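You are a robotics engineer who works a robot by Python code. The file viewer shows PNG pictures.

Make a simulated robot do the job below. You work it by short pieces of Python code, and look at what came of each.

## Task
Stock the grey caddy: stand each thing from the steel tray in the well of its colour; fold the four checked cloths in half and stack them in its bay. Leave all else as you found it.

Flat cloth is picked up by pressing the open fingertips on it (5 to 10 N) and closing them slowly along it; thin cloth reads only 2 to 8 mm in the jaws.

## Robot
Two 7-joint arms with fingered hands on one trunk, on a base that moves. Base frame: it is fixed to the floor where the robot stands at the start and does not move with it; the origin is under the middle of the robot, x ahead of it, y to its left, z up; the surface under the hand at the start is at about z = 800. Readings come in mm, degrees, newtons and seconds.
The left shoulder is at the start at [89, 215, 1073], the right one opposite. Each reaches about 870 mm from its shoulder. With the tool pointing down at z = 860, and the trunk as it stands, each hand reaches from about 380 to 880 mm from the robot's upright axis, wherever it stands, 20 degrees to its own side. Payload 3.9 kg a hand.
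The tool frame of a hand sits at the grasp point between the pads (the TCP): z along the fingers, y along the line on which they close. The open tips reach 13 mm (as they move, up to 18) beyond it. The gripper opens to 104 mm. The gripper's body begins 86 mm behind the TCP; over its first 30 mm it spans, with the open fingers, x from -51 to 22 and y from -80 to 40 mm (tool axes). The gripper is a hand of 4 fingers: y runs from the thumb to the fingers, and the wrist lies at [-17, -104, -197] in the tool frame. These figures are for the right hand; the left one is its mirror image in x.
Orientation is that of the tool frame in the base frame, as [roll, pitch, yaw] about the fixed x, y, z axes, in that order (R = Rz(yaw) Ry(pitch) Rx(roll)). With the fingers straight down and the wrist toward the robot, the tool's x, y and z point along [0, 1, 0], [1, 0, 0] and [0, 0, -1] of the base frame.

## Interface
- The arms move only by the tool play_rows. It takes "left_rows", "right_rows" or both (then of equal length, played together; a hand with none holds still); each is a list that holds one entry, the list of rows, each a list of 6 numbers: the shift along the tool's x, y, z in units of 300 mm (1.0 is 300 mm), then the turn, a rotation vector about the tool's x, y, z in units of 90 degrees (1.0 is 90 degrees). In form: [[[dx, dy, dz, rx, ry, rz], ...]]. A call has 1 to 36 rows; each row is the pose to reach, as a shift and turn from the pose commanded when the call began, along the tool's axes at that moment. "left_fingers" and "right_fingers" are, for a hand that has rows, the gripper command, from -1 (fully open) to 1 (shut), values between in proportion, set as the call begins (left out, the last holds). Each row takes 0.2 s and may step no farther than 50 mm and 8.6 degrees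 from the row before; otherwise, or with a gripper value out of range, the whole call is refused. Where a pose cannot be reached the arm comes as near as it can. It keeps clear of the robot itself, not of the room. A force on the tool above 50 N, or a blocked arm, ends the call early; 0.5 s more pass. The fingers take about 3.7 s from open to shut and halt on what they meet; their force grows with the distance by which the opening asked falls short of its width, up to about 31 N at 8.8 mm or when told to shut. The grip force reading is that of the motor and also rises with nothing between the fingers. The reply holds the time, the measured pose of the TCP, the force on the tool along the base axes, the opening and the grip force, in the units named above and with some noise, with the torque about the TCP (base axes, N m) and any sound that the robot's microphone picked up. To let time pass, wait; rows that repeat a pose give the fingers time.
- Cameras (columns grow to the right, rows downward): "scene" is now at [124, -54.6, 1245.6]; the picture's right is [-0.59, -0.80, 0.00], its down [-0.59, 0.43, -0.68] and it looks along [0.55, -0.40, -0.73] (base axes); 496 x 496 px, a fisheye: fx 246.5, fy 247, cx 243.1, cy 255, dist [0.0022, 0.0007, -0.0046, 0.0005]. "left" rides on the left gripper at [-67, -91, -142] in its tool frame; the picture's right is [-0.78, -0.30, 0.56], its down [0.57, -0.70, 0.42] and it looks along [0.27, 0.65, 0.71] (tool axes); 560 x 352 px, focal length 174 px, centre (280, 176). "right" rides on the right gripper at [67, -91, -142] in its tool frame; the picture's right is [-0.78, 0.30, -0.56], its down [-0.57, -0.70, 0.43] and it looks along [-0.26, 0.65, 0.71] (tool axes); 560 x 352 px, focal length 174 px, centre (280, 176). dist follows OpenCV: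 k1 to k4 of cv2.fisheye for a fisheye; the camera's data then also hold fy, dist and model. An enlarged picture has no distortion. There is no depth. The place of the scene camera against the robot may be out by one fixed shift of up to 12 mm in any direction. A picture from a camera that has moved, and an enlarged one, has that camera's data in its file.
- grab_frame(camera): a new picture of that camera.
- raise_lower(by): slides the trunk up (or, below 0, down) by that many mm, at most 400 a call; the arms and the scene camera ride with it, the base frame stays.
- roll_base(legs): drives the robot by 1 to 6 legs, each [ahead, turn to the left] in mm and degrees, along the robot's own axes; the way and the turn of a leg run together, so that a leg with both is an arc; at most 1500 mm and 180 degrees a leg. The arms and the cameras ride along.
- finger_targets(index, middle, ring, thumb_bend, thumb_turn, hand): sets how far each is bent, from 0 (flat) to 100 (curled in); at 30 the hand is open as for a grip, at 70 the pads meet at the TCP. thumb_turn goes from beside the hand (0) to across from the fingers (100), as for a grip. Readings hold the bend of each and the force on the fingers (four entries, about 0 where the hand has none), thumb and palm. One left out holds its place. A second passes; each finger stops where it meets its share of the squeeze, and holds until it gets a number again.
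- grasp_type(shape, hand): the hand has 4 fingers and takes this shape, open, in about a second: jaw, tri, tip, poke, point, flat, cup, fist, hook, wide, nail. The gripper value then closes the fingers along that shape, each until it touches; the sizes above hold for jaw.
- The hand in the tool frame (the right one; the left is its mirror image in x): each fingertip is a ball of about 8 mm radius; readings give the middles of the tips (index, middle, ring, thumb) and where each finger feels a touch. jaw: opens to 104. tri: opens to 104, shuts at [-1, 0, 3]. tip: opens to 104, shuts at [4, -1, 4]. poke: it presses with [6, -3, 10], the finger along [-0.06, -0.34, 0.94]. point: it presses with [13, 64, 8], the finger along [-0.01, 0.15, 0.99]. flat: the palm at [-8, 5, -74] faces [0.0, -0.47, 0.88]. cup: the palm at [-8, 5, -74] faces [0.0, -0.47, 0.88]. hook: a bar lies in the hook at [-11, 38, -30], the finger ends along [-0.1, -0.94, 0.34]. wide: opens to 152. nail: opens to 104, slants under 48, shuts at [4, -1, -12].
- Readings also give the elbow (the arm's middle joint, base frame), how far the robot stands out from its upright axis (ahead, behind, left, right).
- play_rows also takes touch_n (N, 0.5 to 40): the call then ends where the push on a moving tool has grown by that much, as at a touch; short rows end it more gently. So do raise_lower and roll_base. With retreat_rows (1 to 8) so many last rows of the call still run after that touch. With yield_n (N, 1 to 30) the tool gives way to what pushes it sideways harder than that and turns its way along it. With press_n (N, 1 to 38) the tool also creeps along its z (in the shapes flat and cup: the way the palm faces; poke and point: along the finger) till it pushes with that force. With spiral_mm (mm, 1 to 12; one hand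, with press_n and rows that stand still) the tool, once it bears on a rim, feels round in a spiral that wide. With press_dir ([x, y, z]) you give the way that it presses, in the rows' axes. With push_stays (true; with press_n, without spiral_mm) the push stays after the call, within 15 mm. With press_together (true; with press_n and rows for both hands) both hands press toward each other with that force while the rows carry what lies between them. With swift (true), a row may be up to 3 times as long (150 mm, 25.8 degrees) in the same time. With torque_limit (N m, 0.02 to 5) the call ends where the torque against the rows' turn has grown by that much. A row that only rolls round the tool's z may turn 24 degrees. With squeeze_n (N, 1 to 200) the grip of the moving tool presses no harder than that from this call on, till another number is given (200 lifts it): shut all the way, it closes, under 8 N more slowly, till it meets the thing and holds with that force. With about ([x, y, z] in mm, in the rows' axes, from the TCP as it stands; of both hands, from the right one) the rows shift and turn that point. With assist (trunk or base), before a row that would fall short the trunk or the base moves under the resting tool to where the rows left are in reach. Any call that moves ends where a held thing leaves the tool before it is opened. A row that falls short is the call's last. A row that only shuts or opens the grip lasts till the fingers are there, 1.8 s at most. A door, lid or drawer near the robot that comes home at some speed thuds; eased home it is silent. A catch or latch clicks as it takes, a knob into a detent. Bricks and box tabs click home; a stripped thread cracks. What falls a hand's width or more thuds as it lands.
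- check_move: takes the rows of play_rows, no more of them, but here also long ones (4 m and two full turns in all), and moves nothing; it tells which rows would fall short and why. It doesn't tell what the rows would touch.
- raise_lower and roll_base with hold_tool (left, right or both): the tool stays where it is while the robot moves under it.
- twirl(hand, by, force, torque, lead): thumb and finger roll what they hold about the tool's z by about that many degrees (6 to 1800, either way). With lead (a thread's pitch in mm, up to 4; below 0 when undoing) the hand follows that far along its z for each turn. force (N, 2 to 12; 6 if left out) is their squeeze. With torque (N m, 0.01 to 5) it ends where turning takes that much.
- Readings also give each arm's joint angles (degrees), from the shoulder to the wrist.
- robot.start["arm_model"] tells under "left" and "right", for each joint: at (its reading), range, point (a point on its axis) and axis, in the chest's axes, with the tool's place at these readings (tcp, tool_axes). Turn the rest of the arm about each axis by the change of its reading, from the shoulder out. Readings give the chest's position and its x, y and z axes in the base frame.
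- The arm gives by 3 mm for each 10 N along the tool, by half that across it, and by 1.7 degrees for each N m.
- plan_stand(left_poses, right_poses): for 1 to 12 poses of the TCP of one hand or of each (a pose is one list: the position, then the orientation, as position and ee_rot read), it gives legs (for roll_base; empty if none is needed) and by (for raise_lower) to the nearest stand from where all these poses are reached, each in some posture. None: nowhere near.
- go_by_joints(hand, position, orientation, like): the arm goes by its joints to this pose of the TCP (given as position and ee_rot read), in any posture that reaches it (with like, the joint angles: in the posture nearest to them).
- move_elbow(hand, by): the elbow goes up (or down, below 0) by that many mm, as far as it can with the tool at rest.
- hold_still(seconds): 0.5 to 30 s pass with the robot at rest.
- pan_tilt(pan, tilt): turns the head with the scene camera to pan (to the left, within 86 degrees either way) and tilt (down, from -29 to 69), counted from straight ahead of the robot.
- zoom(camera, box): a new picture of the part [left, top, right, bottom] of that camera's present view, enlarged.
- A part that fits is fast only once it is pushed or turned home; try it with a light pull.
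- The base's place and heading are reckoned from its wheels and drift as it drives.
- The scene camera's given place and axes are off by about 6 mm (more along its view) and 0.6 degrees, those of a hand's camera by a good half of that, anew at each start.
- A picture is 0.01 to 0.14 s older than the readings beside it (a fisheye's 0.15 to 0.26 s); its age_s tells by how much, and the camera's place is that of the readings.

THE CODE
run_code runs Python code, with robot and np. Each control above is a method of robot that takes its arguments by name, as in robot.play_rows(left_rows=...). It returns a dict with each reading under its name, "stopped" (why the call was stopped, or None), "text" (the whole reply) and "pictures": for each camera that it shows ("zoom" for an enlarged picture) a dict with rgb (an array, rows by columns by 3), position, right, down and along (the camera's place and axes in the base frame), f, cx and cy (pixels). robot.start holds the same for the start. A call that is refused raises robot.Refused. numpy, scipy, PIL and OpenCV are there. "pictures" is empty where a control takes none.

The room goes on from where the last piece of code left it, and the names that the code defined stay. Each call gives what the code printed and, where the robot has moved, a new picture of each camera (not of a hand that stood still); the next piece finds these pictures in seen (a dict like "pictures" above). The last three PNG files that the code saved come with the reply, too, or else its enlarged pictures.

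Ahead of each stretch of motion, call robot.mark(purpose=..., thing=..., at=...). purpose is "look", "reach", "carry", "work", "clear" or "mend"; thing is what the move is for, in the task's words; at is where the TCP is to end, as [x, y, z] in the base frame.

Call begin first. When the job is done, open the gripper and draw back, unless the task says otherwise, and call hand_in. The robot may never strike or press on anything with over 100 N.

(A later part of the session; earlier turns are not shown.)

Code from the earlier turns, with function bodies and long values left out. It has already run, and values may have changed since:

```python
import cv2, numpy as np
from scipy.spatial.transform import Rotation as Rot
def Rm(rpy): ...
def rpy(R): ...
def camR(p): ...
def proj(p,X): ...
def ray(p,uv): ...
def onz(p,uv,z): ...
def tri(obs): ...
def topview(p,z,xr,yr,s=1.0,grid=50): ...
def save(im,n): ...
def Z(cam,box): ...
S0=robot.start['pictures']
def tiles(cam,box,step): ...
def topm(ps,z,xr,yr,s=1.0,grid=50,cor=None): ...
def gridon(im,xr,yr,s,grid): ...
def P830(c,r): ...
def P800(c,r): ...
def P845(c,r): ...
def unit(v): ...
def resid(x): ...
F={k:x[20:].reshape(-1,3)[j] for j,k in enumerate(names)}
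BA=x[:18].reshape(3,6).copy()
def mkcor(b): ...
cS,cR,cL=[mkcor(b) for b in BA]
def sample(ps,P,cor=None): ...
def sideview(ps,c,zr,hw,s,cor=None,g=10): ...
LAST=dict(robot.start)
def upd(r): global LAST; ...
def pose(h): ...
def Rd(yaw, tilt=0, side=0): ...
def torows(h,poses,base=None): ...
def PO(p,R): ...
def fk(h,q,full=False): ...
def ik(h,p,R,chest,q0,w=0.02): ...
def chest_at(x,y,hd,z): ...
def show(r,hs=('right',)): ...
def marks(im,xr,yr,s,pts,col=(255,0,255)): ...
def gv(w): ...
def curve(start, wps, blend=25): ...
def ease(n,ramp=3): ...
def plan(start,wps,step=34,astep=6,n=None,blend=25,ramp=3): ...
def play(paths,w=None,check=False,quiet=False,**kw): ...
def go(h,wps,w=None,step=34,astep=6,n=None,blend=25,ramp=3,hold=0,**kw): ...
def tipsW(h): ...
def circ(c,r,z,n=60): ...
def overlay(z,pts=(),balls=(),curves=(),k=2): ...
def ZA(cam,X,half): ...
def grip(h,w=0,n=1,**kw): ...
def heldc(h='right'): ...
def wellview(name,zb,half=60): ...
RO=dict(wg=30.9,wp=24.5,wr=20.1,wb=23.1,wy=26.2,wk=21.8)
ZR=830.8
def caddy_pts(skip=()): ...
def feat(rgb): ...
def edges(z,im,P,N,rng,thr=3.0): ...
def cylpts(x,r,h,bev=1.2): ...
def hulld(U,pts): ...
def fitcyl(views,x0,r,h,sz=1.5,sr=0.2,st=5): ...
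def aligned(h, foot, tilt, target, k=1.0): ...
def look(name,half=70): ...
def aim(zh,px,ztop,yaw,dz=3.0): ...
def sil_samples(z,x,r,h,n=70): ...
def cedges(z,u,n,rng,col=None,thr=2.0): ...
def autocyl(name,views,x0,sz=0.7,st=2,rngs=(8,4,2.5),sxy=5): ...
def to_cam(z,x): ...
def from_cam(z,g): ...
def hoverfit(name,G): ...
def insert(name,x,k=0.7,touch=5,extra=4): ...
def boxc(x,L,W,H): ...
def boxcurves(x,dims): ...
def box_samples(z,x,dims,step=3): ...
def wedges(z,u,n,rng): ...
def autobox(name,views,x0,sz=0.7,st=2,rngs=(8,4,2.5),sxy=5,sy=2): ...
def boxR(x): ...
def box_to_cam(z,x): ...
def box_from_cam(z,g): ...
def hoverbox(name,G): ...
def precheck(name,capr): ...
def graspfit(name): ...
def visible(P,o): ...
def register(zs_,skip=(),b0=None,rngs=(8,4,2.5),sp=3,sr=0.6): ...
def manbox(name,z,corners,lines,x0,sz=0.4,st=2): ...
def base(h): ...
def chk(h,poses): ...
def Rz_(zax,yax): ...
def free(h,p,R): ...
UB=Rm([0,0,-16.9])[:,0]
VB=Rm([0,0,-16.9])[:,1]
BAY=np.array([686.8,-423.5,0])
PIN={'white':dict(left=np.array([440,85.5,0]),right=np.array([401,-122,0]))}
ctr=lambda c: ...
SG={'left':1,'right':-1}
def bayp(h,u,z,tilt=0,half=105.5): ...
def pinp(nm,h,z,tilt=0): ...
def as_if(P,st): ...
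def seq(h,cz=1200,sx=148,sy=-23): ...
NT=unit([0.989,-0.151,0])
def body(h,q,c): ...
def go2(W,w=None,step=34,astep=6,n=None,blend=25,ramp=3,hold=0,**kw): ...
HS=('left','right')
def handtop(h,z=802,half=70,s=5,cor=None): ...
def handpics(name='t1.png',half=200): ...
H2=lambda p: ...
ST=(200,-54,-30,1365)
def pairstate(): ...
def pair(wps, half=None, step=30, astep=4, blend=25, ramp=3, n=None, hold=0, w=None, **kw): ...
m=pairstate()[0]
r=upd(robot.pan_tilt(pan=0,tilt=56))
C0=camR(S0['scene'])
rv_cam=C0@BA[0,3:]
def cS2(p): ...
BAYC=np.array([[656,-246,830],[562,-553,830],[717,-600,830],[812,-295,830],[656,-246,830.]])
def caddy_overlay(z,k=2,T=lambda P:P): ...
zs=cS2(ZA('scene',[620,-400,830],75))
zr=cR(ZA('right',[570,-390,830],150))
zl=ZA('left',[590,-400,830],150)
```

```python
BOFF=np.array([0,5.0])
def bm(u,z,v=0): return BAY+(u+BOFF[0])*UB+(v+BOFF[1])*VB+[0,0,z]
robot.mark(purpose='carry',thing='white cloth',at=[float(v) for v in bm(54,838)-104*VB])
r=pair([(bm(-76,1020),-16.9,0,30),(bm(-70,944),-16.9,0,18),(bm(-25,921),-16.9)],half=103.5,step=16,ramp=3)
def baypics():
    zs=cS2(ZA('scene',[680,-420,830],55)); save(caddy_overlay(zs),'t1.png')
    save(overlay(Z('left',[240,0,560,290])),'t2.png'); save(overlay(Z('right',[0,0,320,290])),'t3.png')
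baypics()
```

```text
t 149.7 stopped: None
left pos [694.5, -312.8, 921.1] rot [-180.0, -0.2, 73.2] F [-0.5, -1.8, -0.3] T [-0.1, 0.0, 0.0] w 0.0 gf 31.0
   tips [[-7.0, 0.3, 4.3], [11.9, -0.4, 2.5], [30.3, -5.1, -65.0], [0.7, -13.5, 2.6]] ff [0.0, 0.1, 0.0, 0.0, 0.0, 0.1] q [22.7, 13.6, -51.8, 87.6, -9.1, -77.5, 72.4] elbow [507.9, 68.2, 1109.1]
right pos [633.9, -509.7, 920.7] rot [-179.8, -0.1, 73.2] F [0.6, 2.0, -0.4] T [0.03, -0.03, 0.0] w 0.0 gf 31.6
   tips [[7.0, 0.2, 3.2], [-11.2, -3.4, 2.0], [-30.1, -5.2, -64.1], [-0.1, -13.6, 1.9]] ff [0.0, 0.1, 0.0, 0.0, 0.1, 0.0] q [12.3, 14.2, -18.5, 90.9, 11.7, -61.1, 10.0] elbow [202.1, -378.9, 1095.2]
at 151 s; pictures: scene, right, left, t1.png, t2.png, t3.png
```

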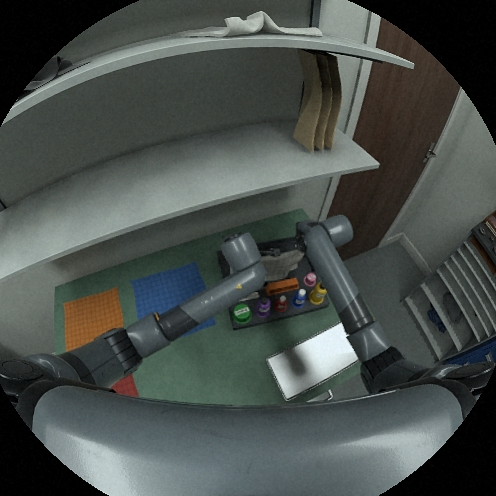

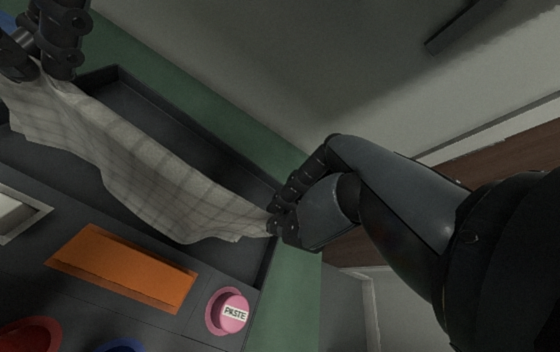

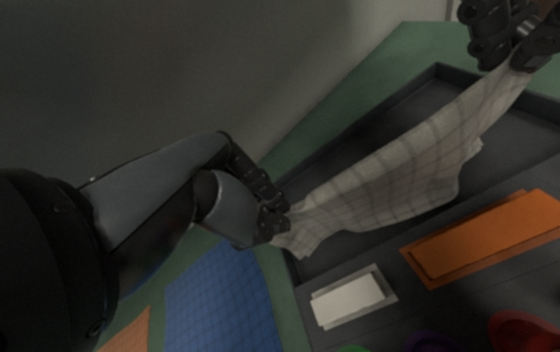

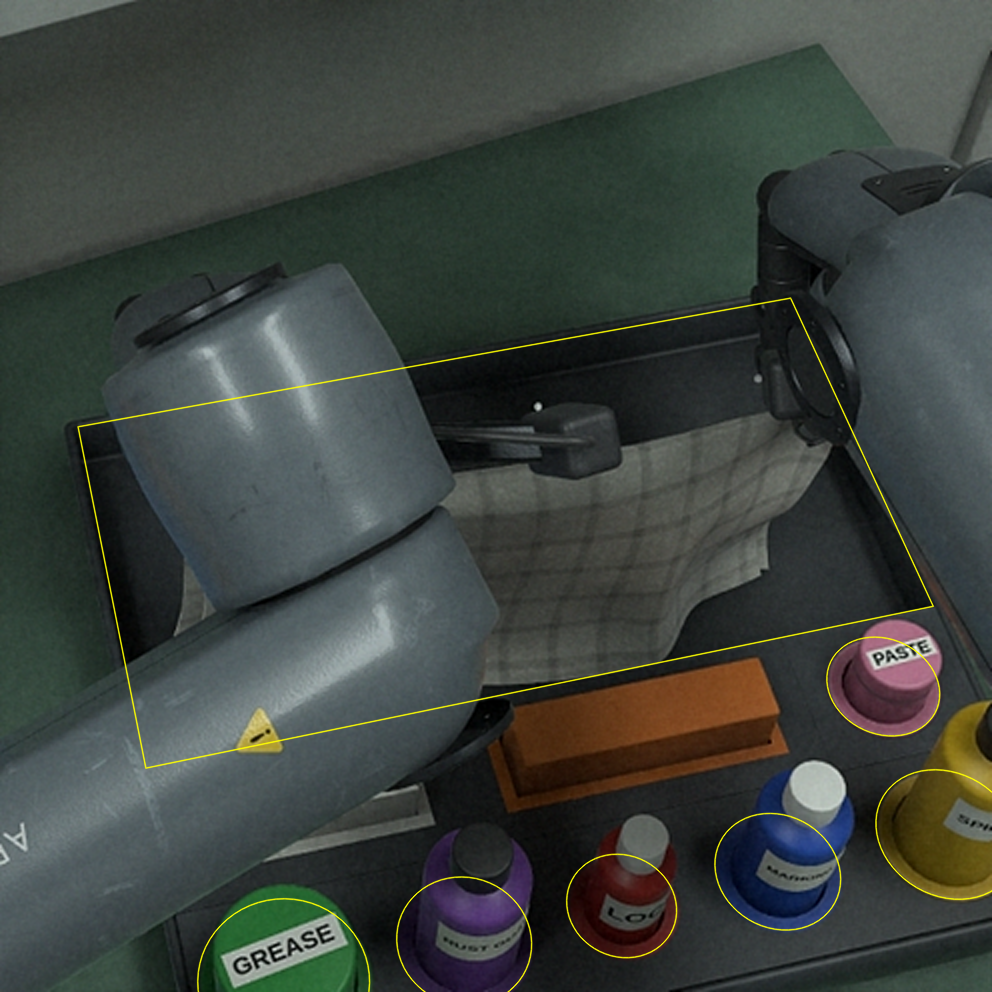

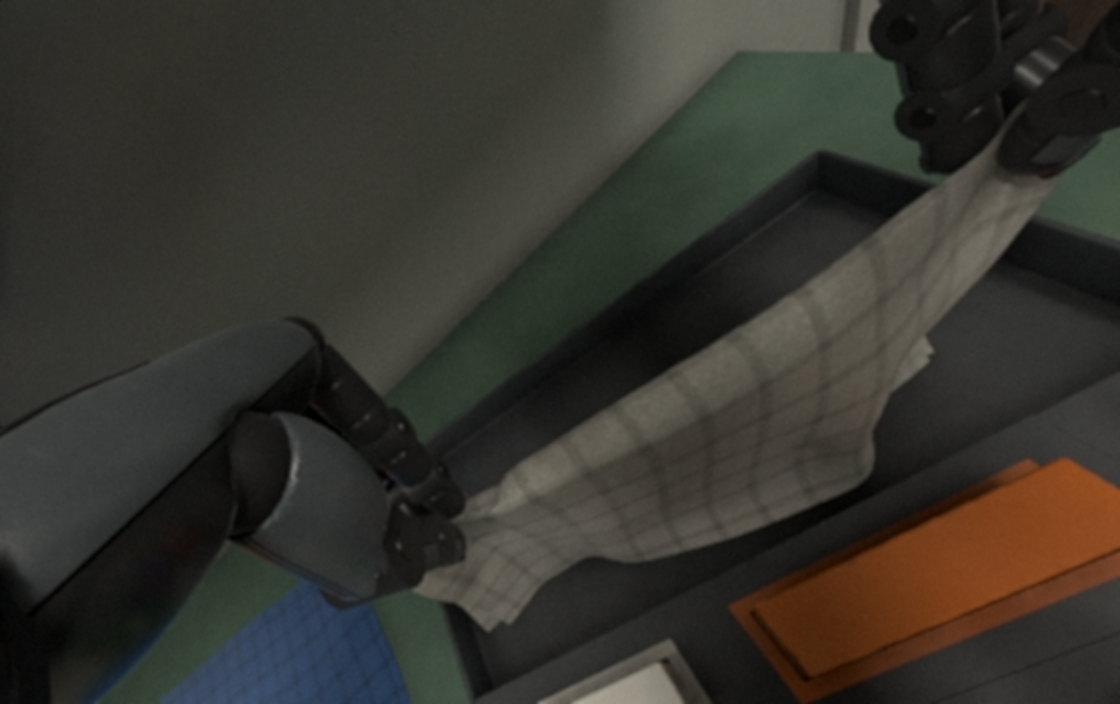

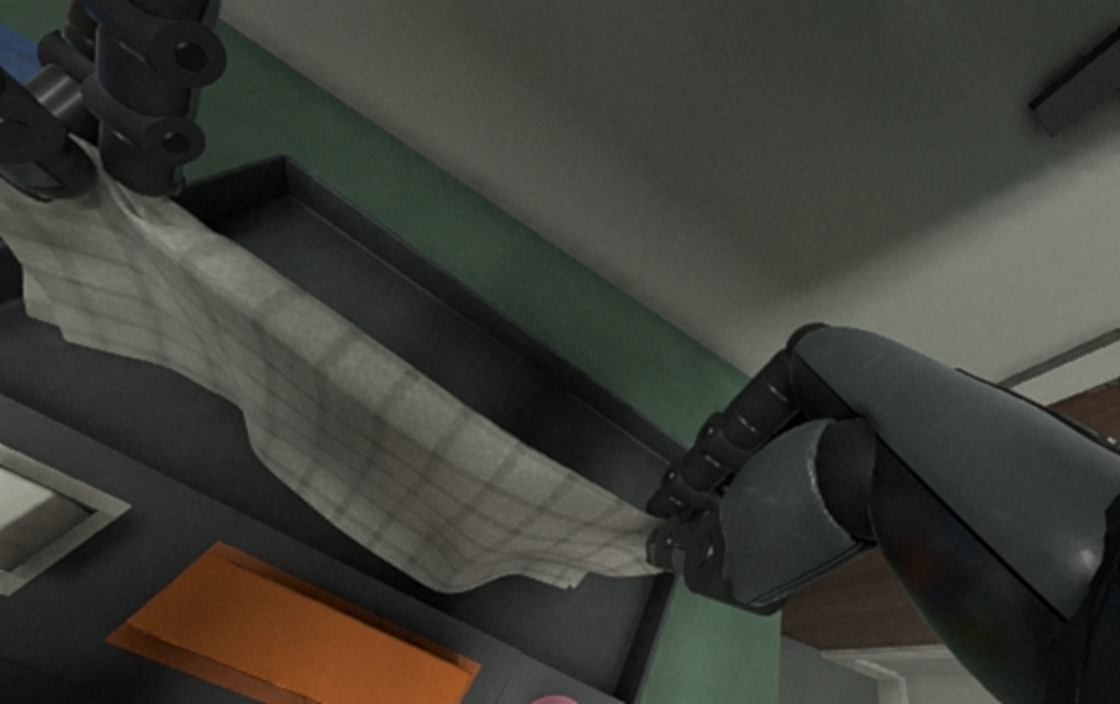

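```python
zs=cS2(ZA('scene',[680,-420,830],55)); zl=Z('left',[240,0,560,290]); zr=Z('right',[0,0,320,290])
def uv(P): d=np.asarray(P)-BAY; return np.array([d@UB,d@VB,P[2]]).round(1)
X,e=tri([(zl,H2((932,352))),(zr,H2((575,587)))]); print(uv(X),e, uv(onz(zs,H2((765,572)),806)),uv(onz(zs,H2((765,572)),815)))
X,e=tri([(zl,H2((488,630))),(zr,H2((30,316)))]); print(uv(X),e)
X,e=tri([(zl,H2((870,472))),(zr,H2((445,593)))]); print(uv(X),e,uv(onz(zs,H2((668,657)),806)))
print([uv(pose(h)[0]) for h in HS])
```

```text
[ -37.3 -101.   817.8] [4.0, 4.0] [ -38.5 -109.4  806. ] [ -43.3 -105.9  815. ]
[-49.5 152.2 817.8] [4.1, 4.1]
[-71.3 -42.2 829.5] [4.4, 4.4] [-68.  -56.8 806. ]
[array([-24.8, 108.2, 921.1]), array([-25.6, -97.9, 920.7])]
at 151 s; pictures: 495_zoom.png, 496_zoom.png, 497_zoom.png
```

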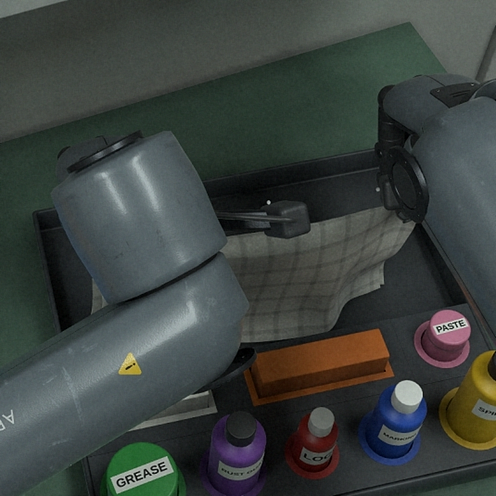

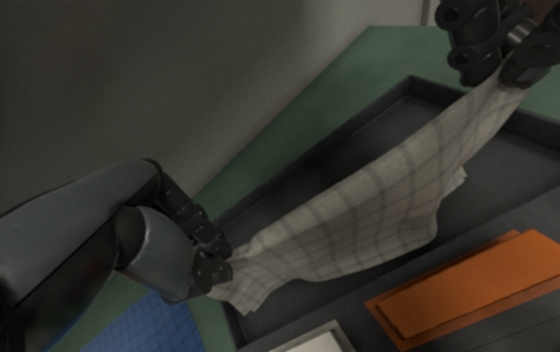

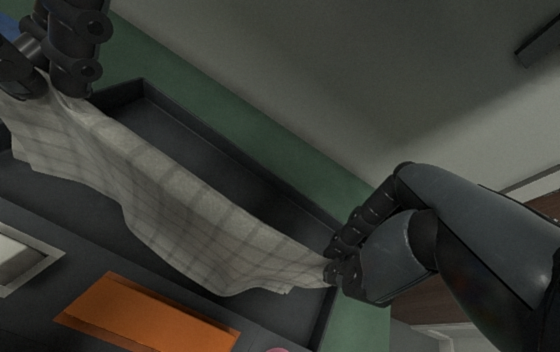

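```python
r=pair([(bm(-14,902,-2),-16.9,0,12),(bm(28,862,-3),-16.9,0,15),(bm(56,838,-3),-16.9)],half=103.5,step=14,ramp=3)
baypics()
```

```text
t 153.7 stopped: None
left pos [770.6, -339.4, 837.9] rot [-179.9, -0.1, 73.2] F [-0.5, -2.0, 0.1] T [-0.09, 0.03, -0.01] w 0.0 gf 30.7
   tips [[-7.0, 0.3, 4.3], [11.9, -0.4, 2.5], [30.3, -5.1, -65.0], [0.7, -13.5, 2.6]] ff [0.1, 0.0, 0.0, 0.1, 0.0, 0.0] q [35.6, 8.5, -56.1, 54.2, -2.3, -56.2, 77.9] elbow [535.9, 7.9, 1137.0]
right pos [711.3, -535.8, 837.9] rot [-179.8, 0.0, 73.4] F [0.5, 2.1, -0.4] T [0.06, -0.05, 0.01] w 0.0 gf 30.5
   tips [[7.0, 0.2, 3.2], [-11.2, -3.4, 2.0], [-30.1, -5.2, -64.1], [-0.1, -13.6, 1.9]] ff [0.0, 0.1, 0.0, 0.0, 0.0, 0.0] q [32.2, 12.8, -28.5, 51.6, 19.3, -39.3, 13.3] elbow [294.8, -403.1, 1137.0]
at 155 s; pictures: scene, right, left, t1.png, t2.png, t3.png
```

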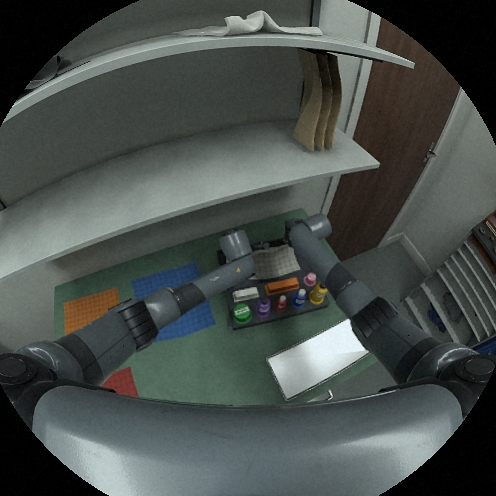

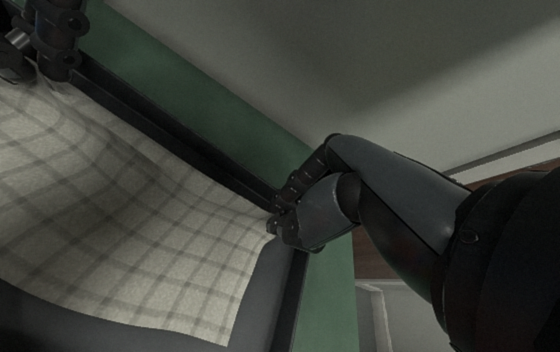

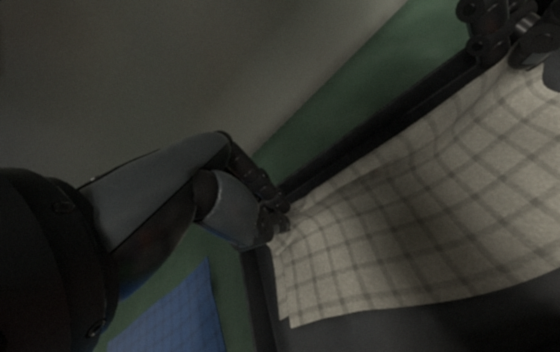

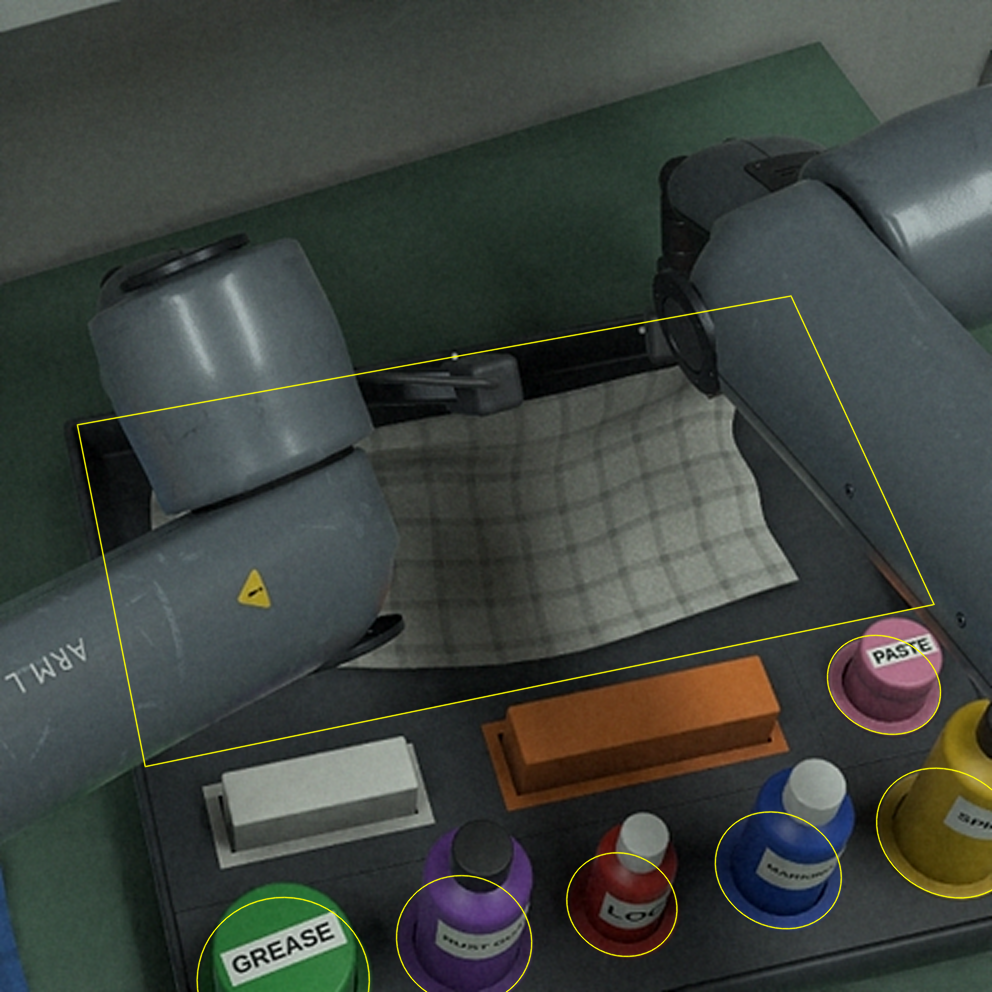

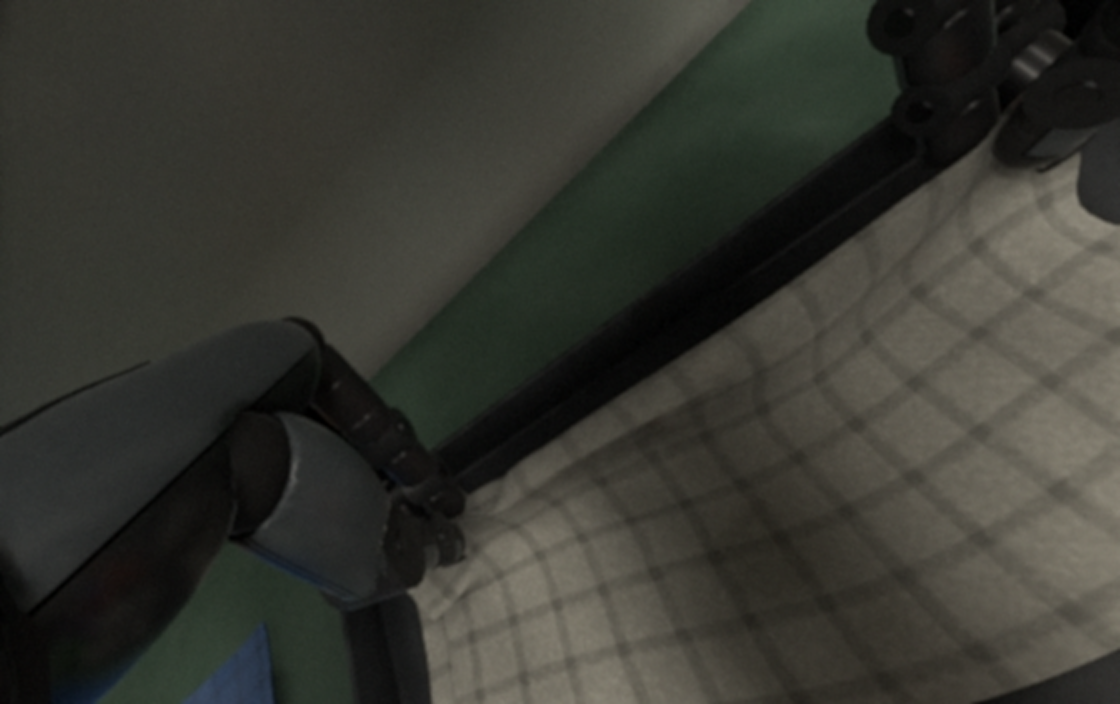

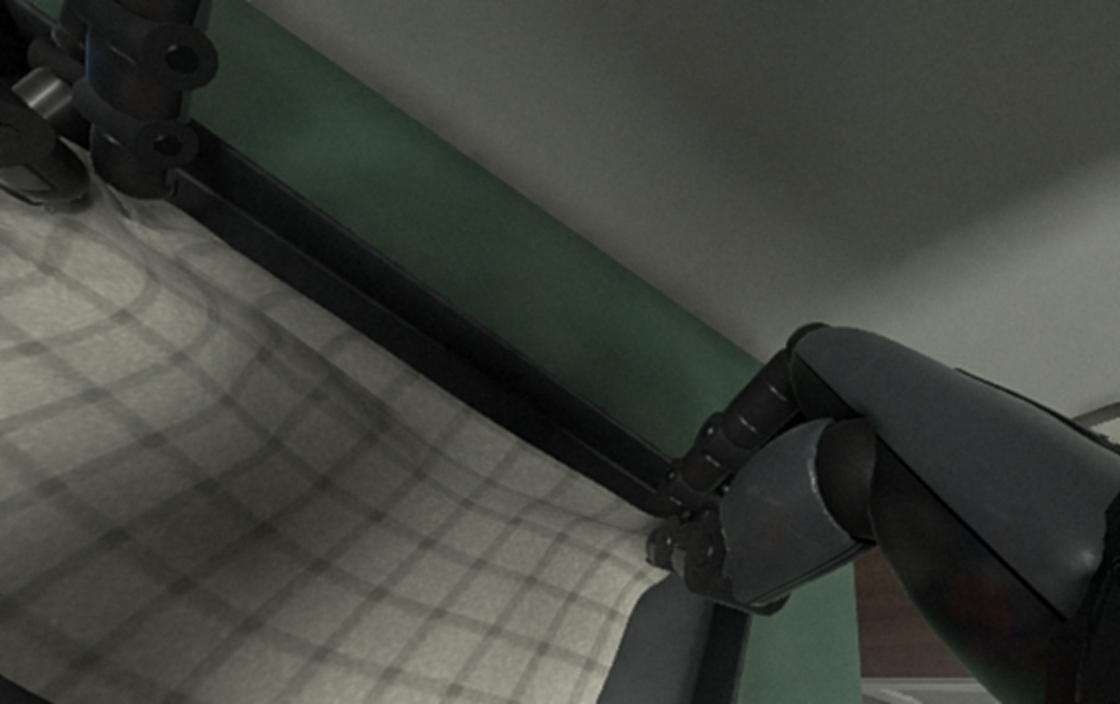

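```python
robot.mark(purpose='clear',thing='white cloth',at=[float(v) for v in bm(45,900)-104*VB])
r=pair([(bm(56,841,-3),-16.9)],n=2,hold=4,w=20,quiet=True); show(r,HS)
r=pair([(bm(56,870,-3),-16.9,0,15),(bm(35,905,10),-16.9)],step=18,quiet=True)
def baytop(z=808,s=3):
    ps=[cS2(p) for p in tiles('scene',[int(v) for v in np.r_[proj(cS2(robot.grab_frame(camera='scene')['pictures']['scene']),BAYC).min(0)-6,proj(cS2(robot.grab_frame(camera='scene')['pictures']['scene']),BAYC).max(0)+6]],82)]
    return bayrect(ps,z,s)
def bayrect(ps,z=808,s=3):
    us=110-(np.arange(220*s)+.5)/s; vs=180-(np.arange(360*s)+.5)/s; V,U=np.meshgrid(vs,us)
    im=sample(ps,BAY+U[...,None]*UB+V[...,None]*VB+[0,0,z])
    cv2.rectangle(im,(int(20*s),int(28.5*s)),(int(340*s),int(191.5*s)),(255,255,0),1); return im
save(baytop(),'t1.png')
save(bayrect([Z('left',[200,60,560,352])]),'t2.png'); save(bayrect([Z('right',[0,60,360,352])]),'t3.png')
```

```text
t 155.8 stopped: None
left pos [770.9, -339.6, 840.9] rot [-180.0, -0.1, 73.1] F [0.2, 0.5, 0.0] T [-0.07, 0.02, -0.04] w 20.0 gf 0.0
   tips [[-7.3, 18.3, 4.3], [10.4, 18.1, 3.8], [30.0, -7.1, -53.9], [0.0, -18.8, 2.8]] ff [0.0, 0.1, 0.0, 0.0, 0.0, 0.1] q [35.6, 8.7, -55.9, 54.8, -2.2, -56.6, 77.6] elbow [536.9, 9.0, 1137.8]
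right pos [710.8, -537.3, 840.8] rot [-179.8, 0.0, 73.4] F [-0.3, -0.3, -0.3] T [0.01, -0.06, 0.03] w 21.6 gf 0.0
   tips [[8.0, 18.1, 3.8], [-10.7, 18.1, 3.8], [-30.1, -7.2, -54.2], [-0.5, -19.1, 3.2]] ff [0.1, 0.1, 0.0, 0.0, 0.0, 0.0] q [32.0, 13.1, -28.3, 52.5, 19.4, -39.9, 13.3] elbow [293.3, -405.0, 1137.2]
at 158 s; pictures: scene, right, left, t1.png, t2.png, t3.png
```

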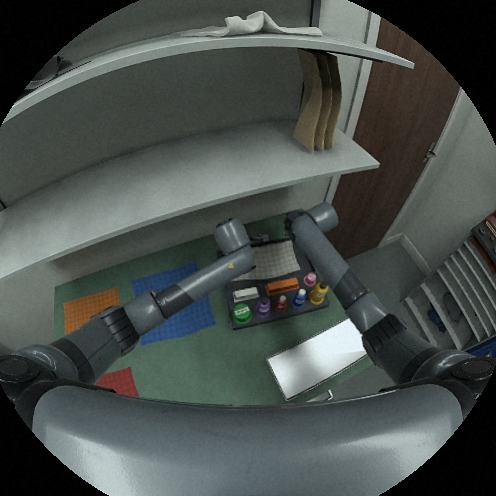

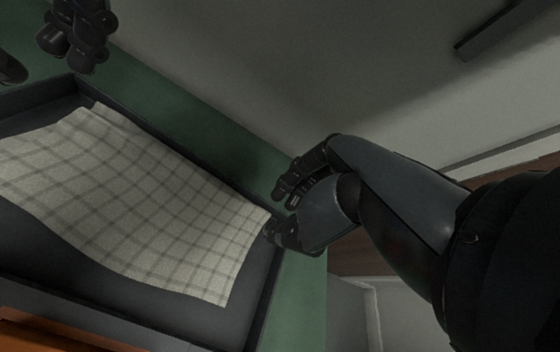

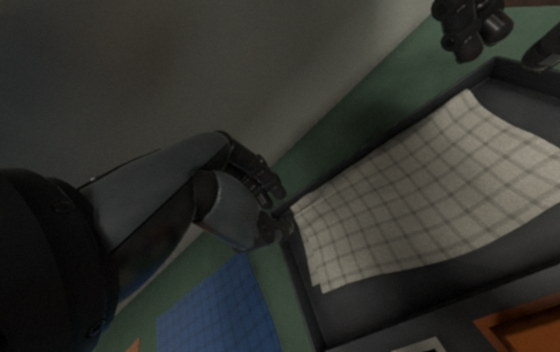

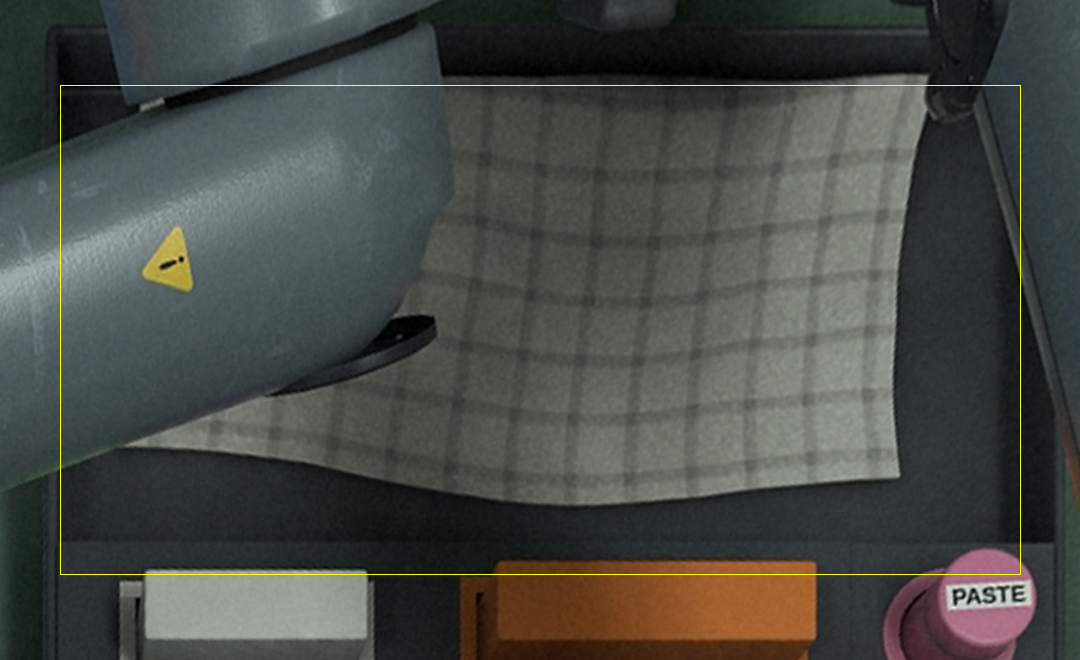

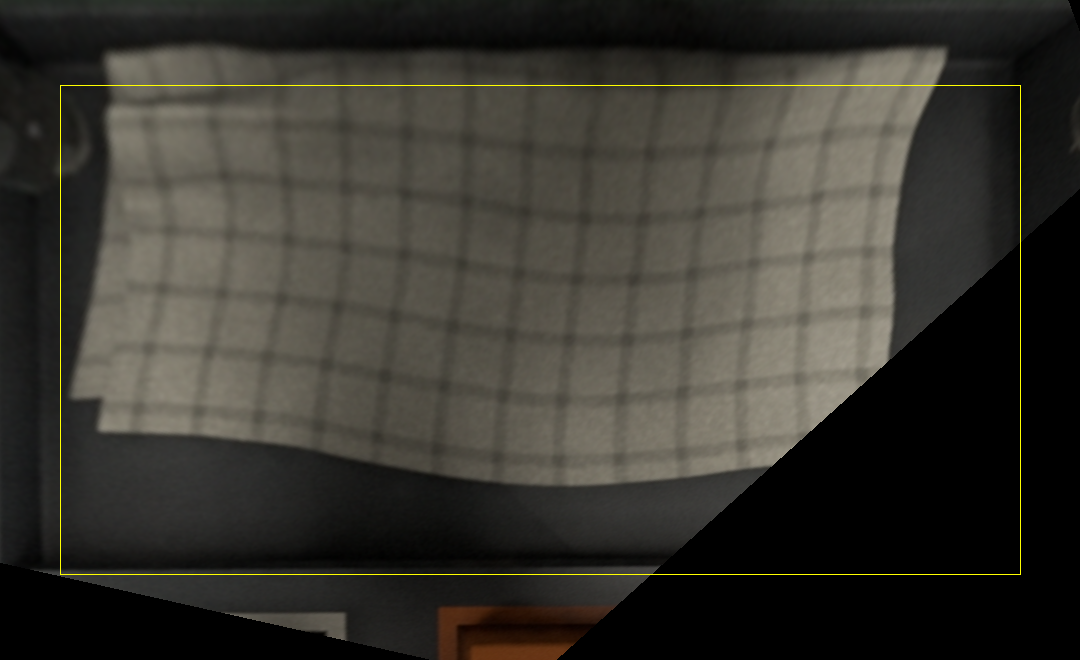

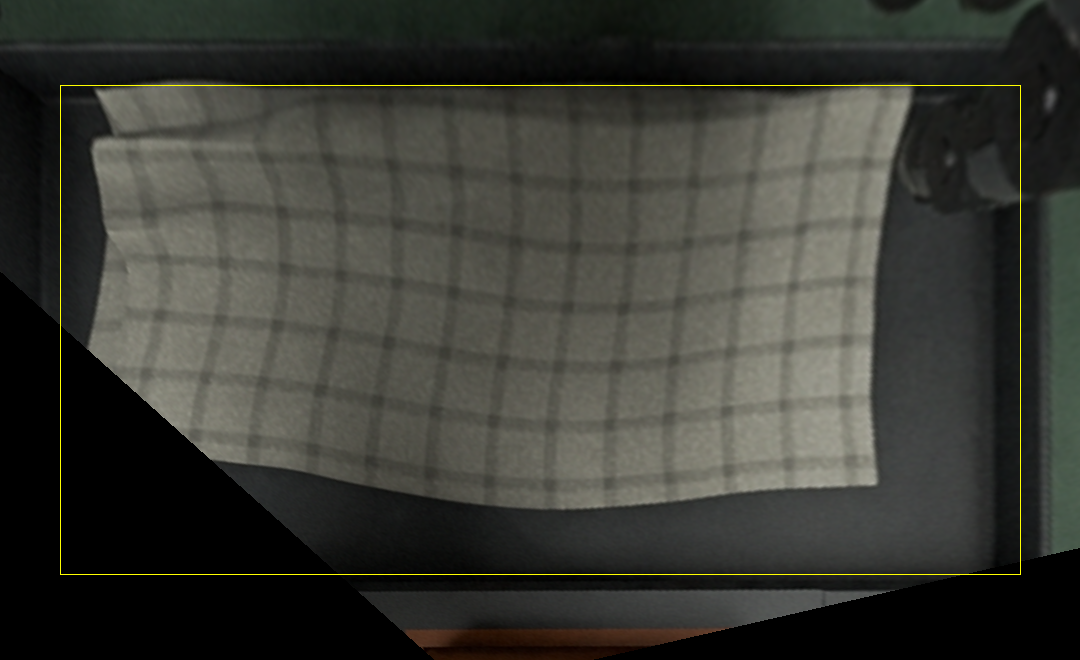

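```python
zl=Z('left',[255,170,385,310]); zr=Z('right',[0,80,170,190]); zq=Z('right',[180,170,300,320])
g=lambda im:(255*(im/255.)**0.65).astype(np.uint8)
save(g(overlay(zl)),'t1.png'); save(g(overlay(zr)),'t2.png'); save(g(overlay(zq)),'t3.png')
```

```text
at 158 s; pictures: t1.png, t2.png, t3.png
```

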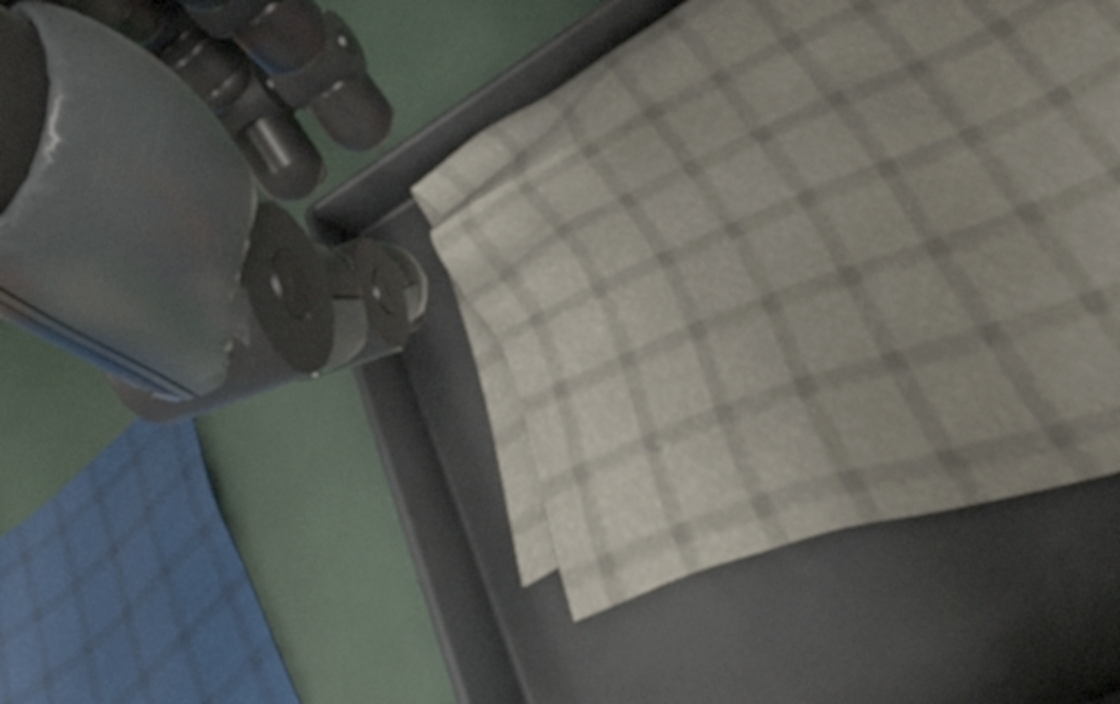

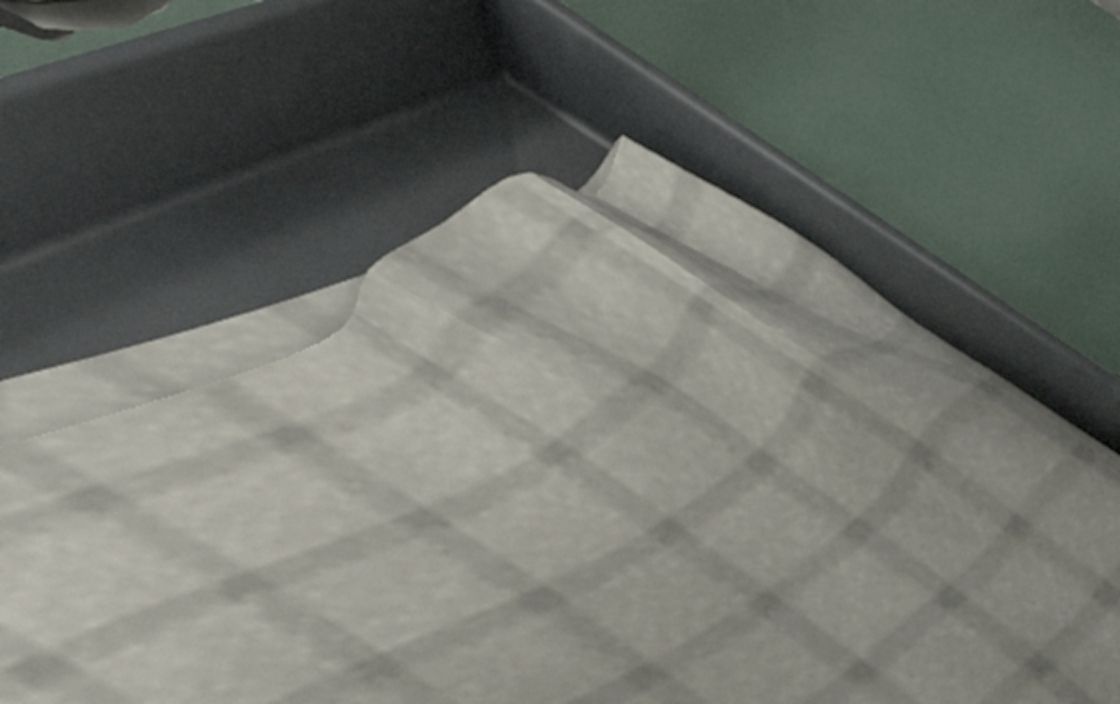

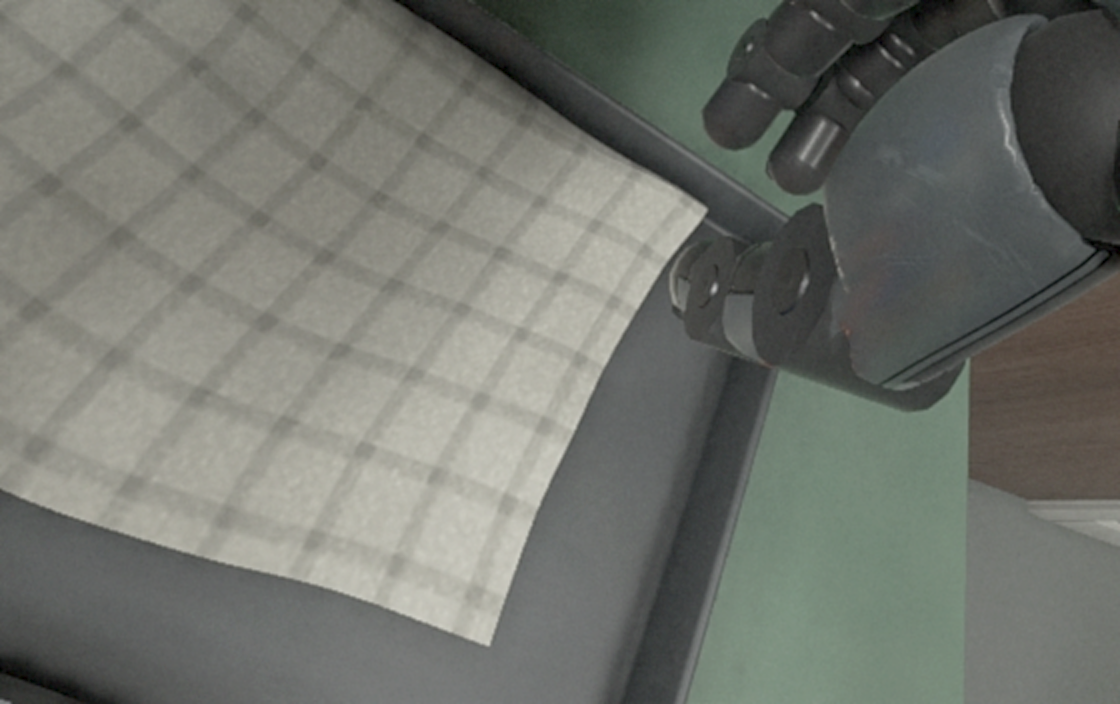

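```python
UC=Rm([0,0,-10.3])[:,0]; VC=Rm([0,0,-10.3])[:,1]
for h in HS:
    L=[(pinp('blue',h,900)),(pinp('blue',h,813)),(pinp('blue',h,950)),(pinp('blue',h,985)[0]-45*UC-60*VC,Rd(-13)),bayp(h,-72,985),bayp(h,-52,918)]
    print(h,chk(h,L)[:260])
    q=np.array(LAST[h+'_joint angles'])
    for P in L:
        q,e,er=ik(h,P[0],P[1],chest_at(*ST),q); c,Rc=chest_at(*ST); pts=fk(h,q,True)[2]@Rc.T+c
        print('   ',np.round(P[0]),np.round(q),round(e,1),'elbow',np.round(pts[3]),'wrist',np.round(pts[5]),'n',round(pts[5]@NT))
```

```text
left every row is in reach
    [747.  39. 900.] [-20.  51. -23. 116.   1. -53.  66.] 0.0 elbow [ 423.  325. 1182.] wrist [ 647.   74. 1096.] n 628
    [747.  39. 813.] [-17.  42. -28.  99.  -8. -43.  68.] 0.0 elbow [ 414.  292. 1146.] wrist [ 647.   74. 1009.] n 628
    [747.  39. 950.] [-22.  55. -18. 125.   6. -59.  64.] 0.0 elbow [ 424.  337. 1198.] wrist [ 647.   74. 1146.] n 628
    [692. -12. 985.] [-21.  53. -24. 135.   0. -70.  65.] 0.0 elbow [ 422.  330. 1187.] wrist [ 594.   28. 1181.] n 583
    [ 649. -302.  985.] [ 19.  12. -51. 102. -12. -90.  69.] 0.0 elbow [ 489.   75. 1099.] wrist [ 553. -255. 1181.] n 586
    [ 668. -307.  918.] [ 19.  12. -52.  91. -13. -79.  72.] 0.0 elbow [ 489.   75. 1099.] wrist [ 573. -261. 1114.] n 605
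right right hand would fall short: row 1, 2, 3, 4, 5 (row 1: the arm would meet the other arm; short by 251.0 mm and 5.0 degrees; another posture of the arm reaches the last pose; with assist the robot looks for a place from which the rows are in reach)
    [ 708. -169.  900.] [ 18.  -8. -52.  74. -16. -62.  44.] 0.0 elbow [ 272. -271. 1100.] wrist [ 602. -167. 1097.] n 620
    [ 708. -169.  813.] [ 20. -10. -55.  54. -19. -47.  54.] 0.0 elbow [ 285. -265. 1107.] wrist [ 602. -167. 1010.] n 620
    [ 708. -169.  950.] [ 18.  -9. -51.  81. -14. -69.  41.] 0.0 elbow [ 275. -271. 1102.] wrist [ 602. -167. 1147.] n 620
    [ 653. -220.  985.] [ 10.  -1. -49. 101. -15. -78.  36.] 0.0 elbow [ 224. -290. 1084.] wrist [ 547. -213. 1182.] n 573
    [ 587. -504.  985.] [  7.  21. -18. 109.  15. -71.  13.] 0.0 elbow [ 157. -395. 1097.] wrist [ 482. -489. 1182.] n 551
    [ 606. -509.  918.] [  8.  19. -20.  96.  13. -60.  12.] 0.0 elbow [ 170. -387. 1094.] wrist [ 502. -495. 1115.] n 570
at 158 s; pictures: scene
```

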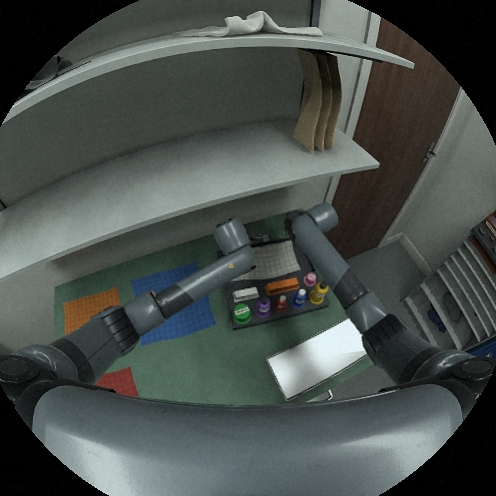

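```python
def pm(nm,z,du=0,dv=0): return (PIN[nm]['left']+PIN[nm]['right'])/2+du*UC+dv*VC+[0,0,z]
HALF=105.5
def pairchk(wps,half=HALF,st=None):
    P={h:[(np.array(v[0])+SG[h]*half*Rd(v[1])[:,0],Rd(v[1])) for v in wps] for h in HS}
    if st is not None: P={h:[as_if(p,st) for p in P[h]] for h in HS}
    r=robot.check_move(**{h+'_rows':torows(h,P[h]) for h in HS}); print([t[:250] for t in r['text'].split('\n') if 'fingertips' not in t][:2])
pairchk([(pm('blue',900),-10.3),(pm('blue',813),-10.3),(pm('blue',950),-10.3),(pm('blue',985,-45,-60),-13),(bm(-72,985),-16.9),(bm(-52,918),-16.9),(bm(46,838),-16.9)])
```

```text
['every row is in reach']
at 158 s; pictures: scene
```

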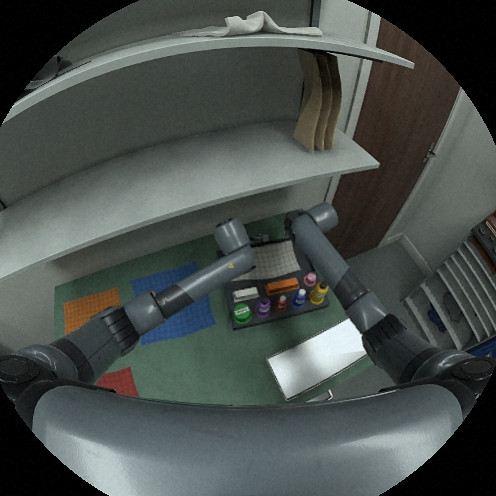

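```python
robot.mark(purpose='reach',thing='blue cloth',at=[706,-166,815])
r=pair([(pm('blue',900,-2,-70),-12,0,50),(pm('blue',860,-2,3),-10.3,0,20),(pm('blue',824,-2,3),-10.3)],half=HALF,w=52,step=32)
def pinchpics(nm):
    save(np.hstack([handtop('left',z=803),handtop('right',z=803)]),'t1.png')
    c=pm(nm,0); xr,yr=(c[0]-170,c[0]+170),(c[1]-180,c[1]+180); ims=[]
    for h in HS:
        ps=tiles(h,[200,0,560,352] if h=='left' else [0,0,360,352],260)
        ims.append(marks(topm(ps,803,xr,yr,2,grid=0),xr,yr,2,[pose(h)[0]]))
    save(np.hstack(ims),'t2.png')
pinchpics('blue'); save(baytop(),'t3.png')
```

```text
t 161.3 stopped: None
left pos [744.8, 42.0, 824.2] rot [180.0, -0.2, 79.8] F [0.2, -0.1, 0.1] T [0.01, 0.02, 0.01] w 50.4 gf 0.1
   tips [[-9.9, 33.6, 3.7], [11.8, 34.5, 4.1], [30.0, -7.1, -53.9], [-0.1, -33.8, 2.9]] ff [0.0, 0.2, 0.0, 0.0, 0.0, 0.1] q [-14.6, 51.5, -34.2, 102.0, -7.7, -43.7, 77.7] elbow [441.1, 312.0, 1173.9]
right pos [706.9, -165.2, 824.1] rot [-179.8, 0.1, 79.7] F [-0.2, -0.3, -0.5] T [0.04, -0.05, 0.03] w 50.8 gf 0.0
   tips [[10.0, 34.1, 4.2], [-10.9, 33.6, 4.5], [-30.1, -7.2, -54.2], [0.2, -35.2, 3.0]] ff [0.0, 0.0, 0.0, 0.0, 0.0, 0.0] q [28.9, -2.4, -69.0, 59.9, -7.8, -51.3, 64.5] elbow [301.9, -311.0, 1115.0]
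at 161 s; pictures: scene, right, left, t1.png, t2.png, t3.png
```

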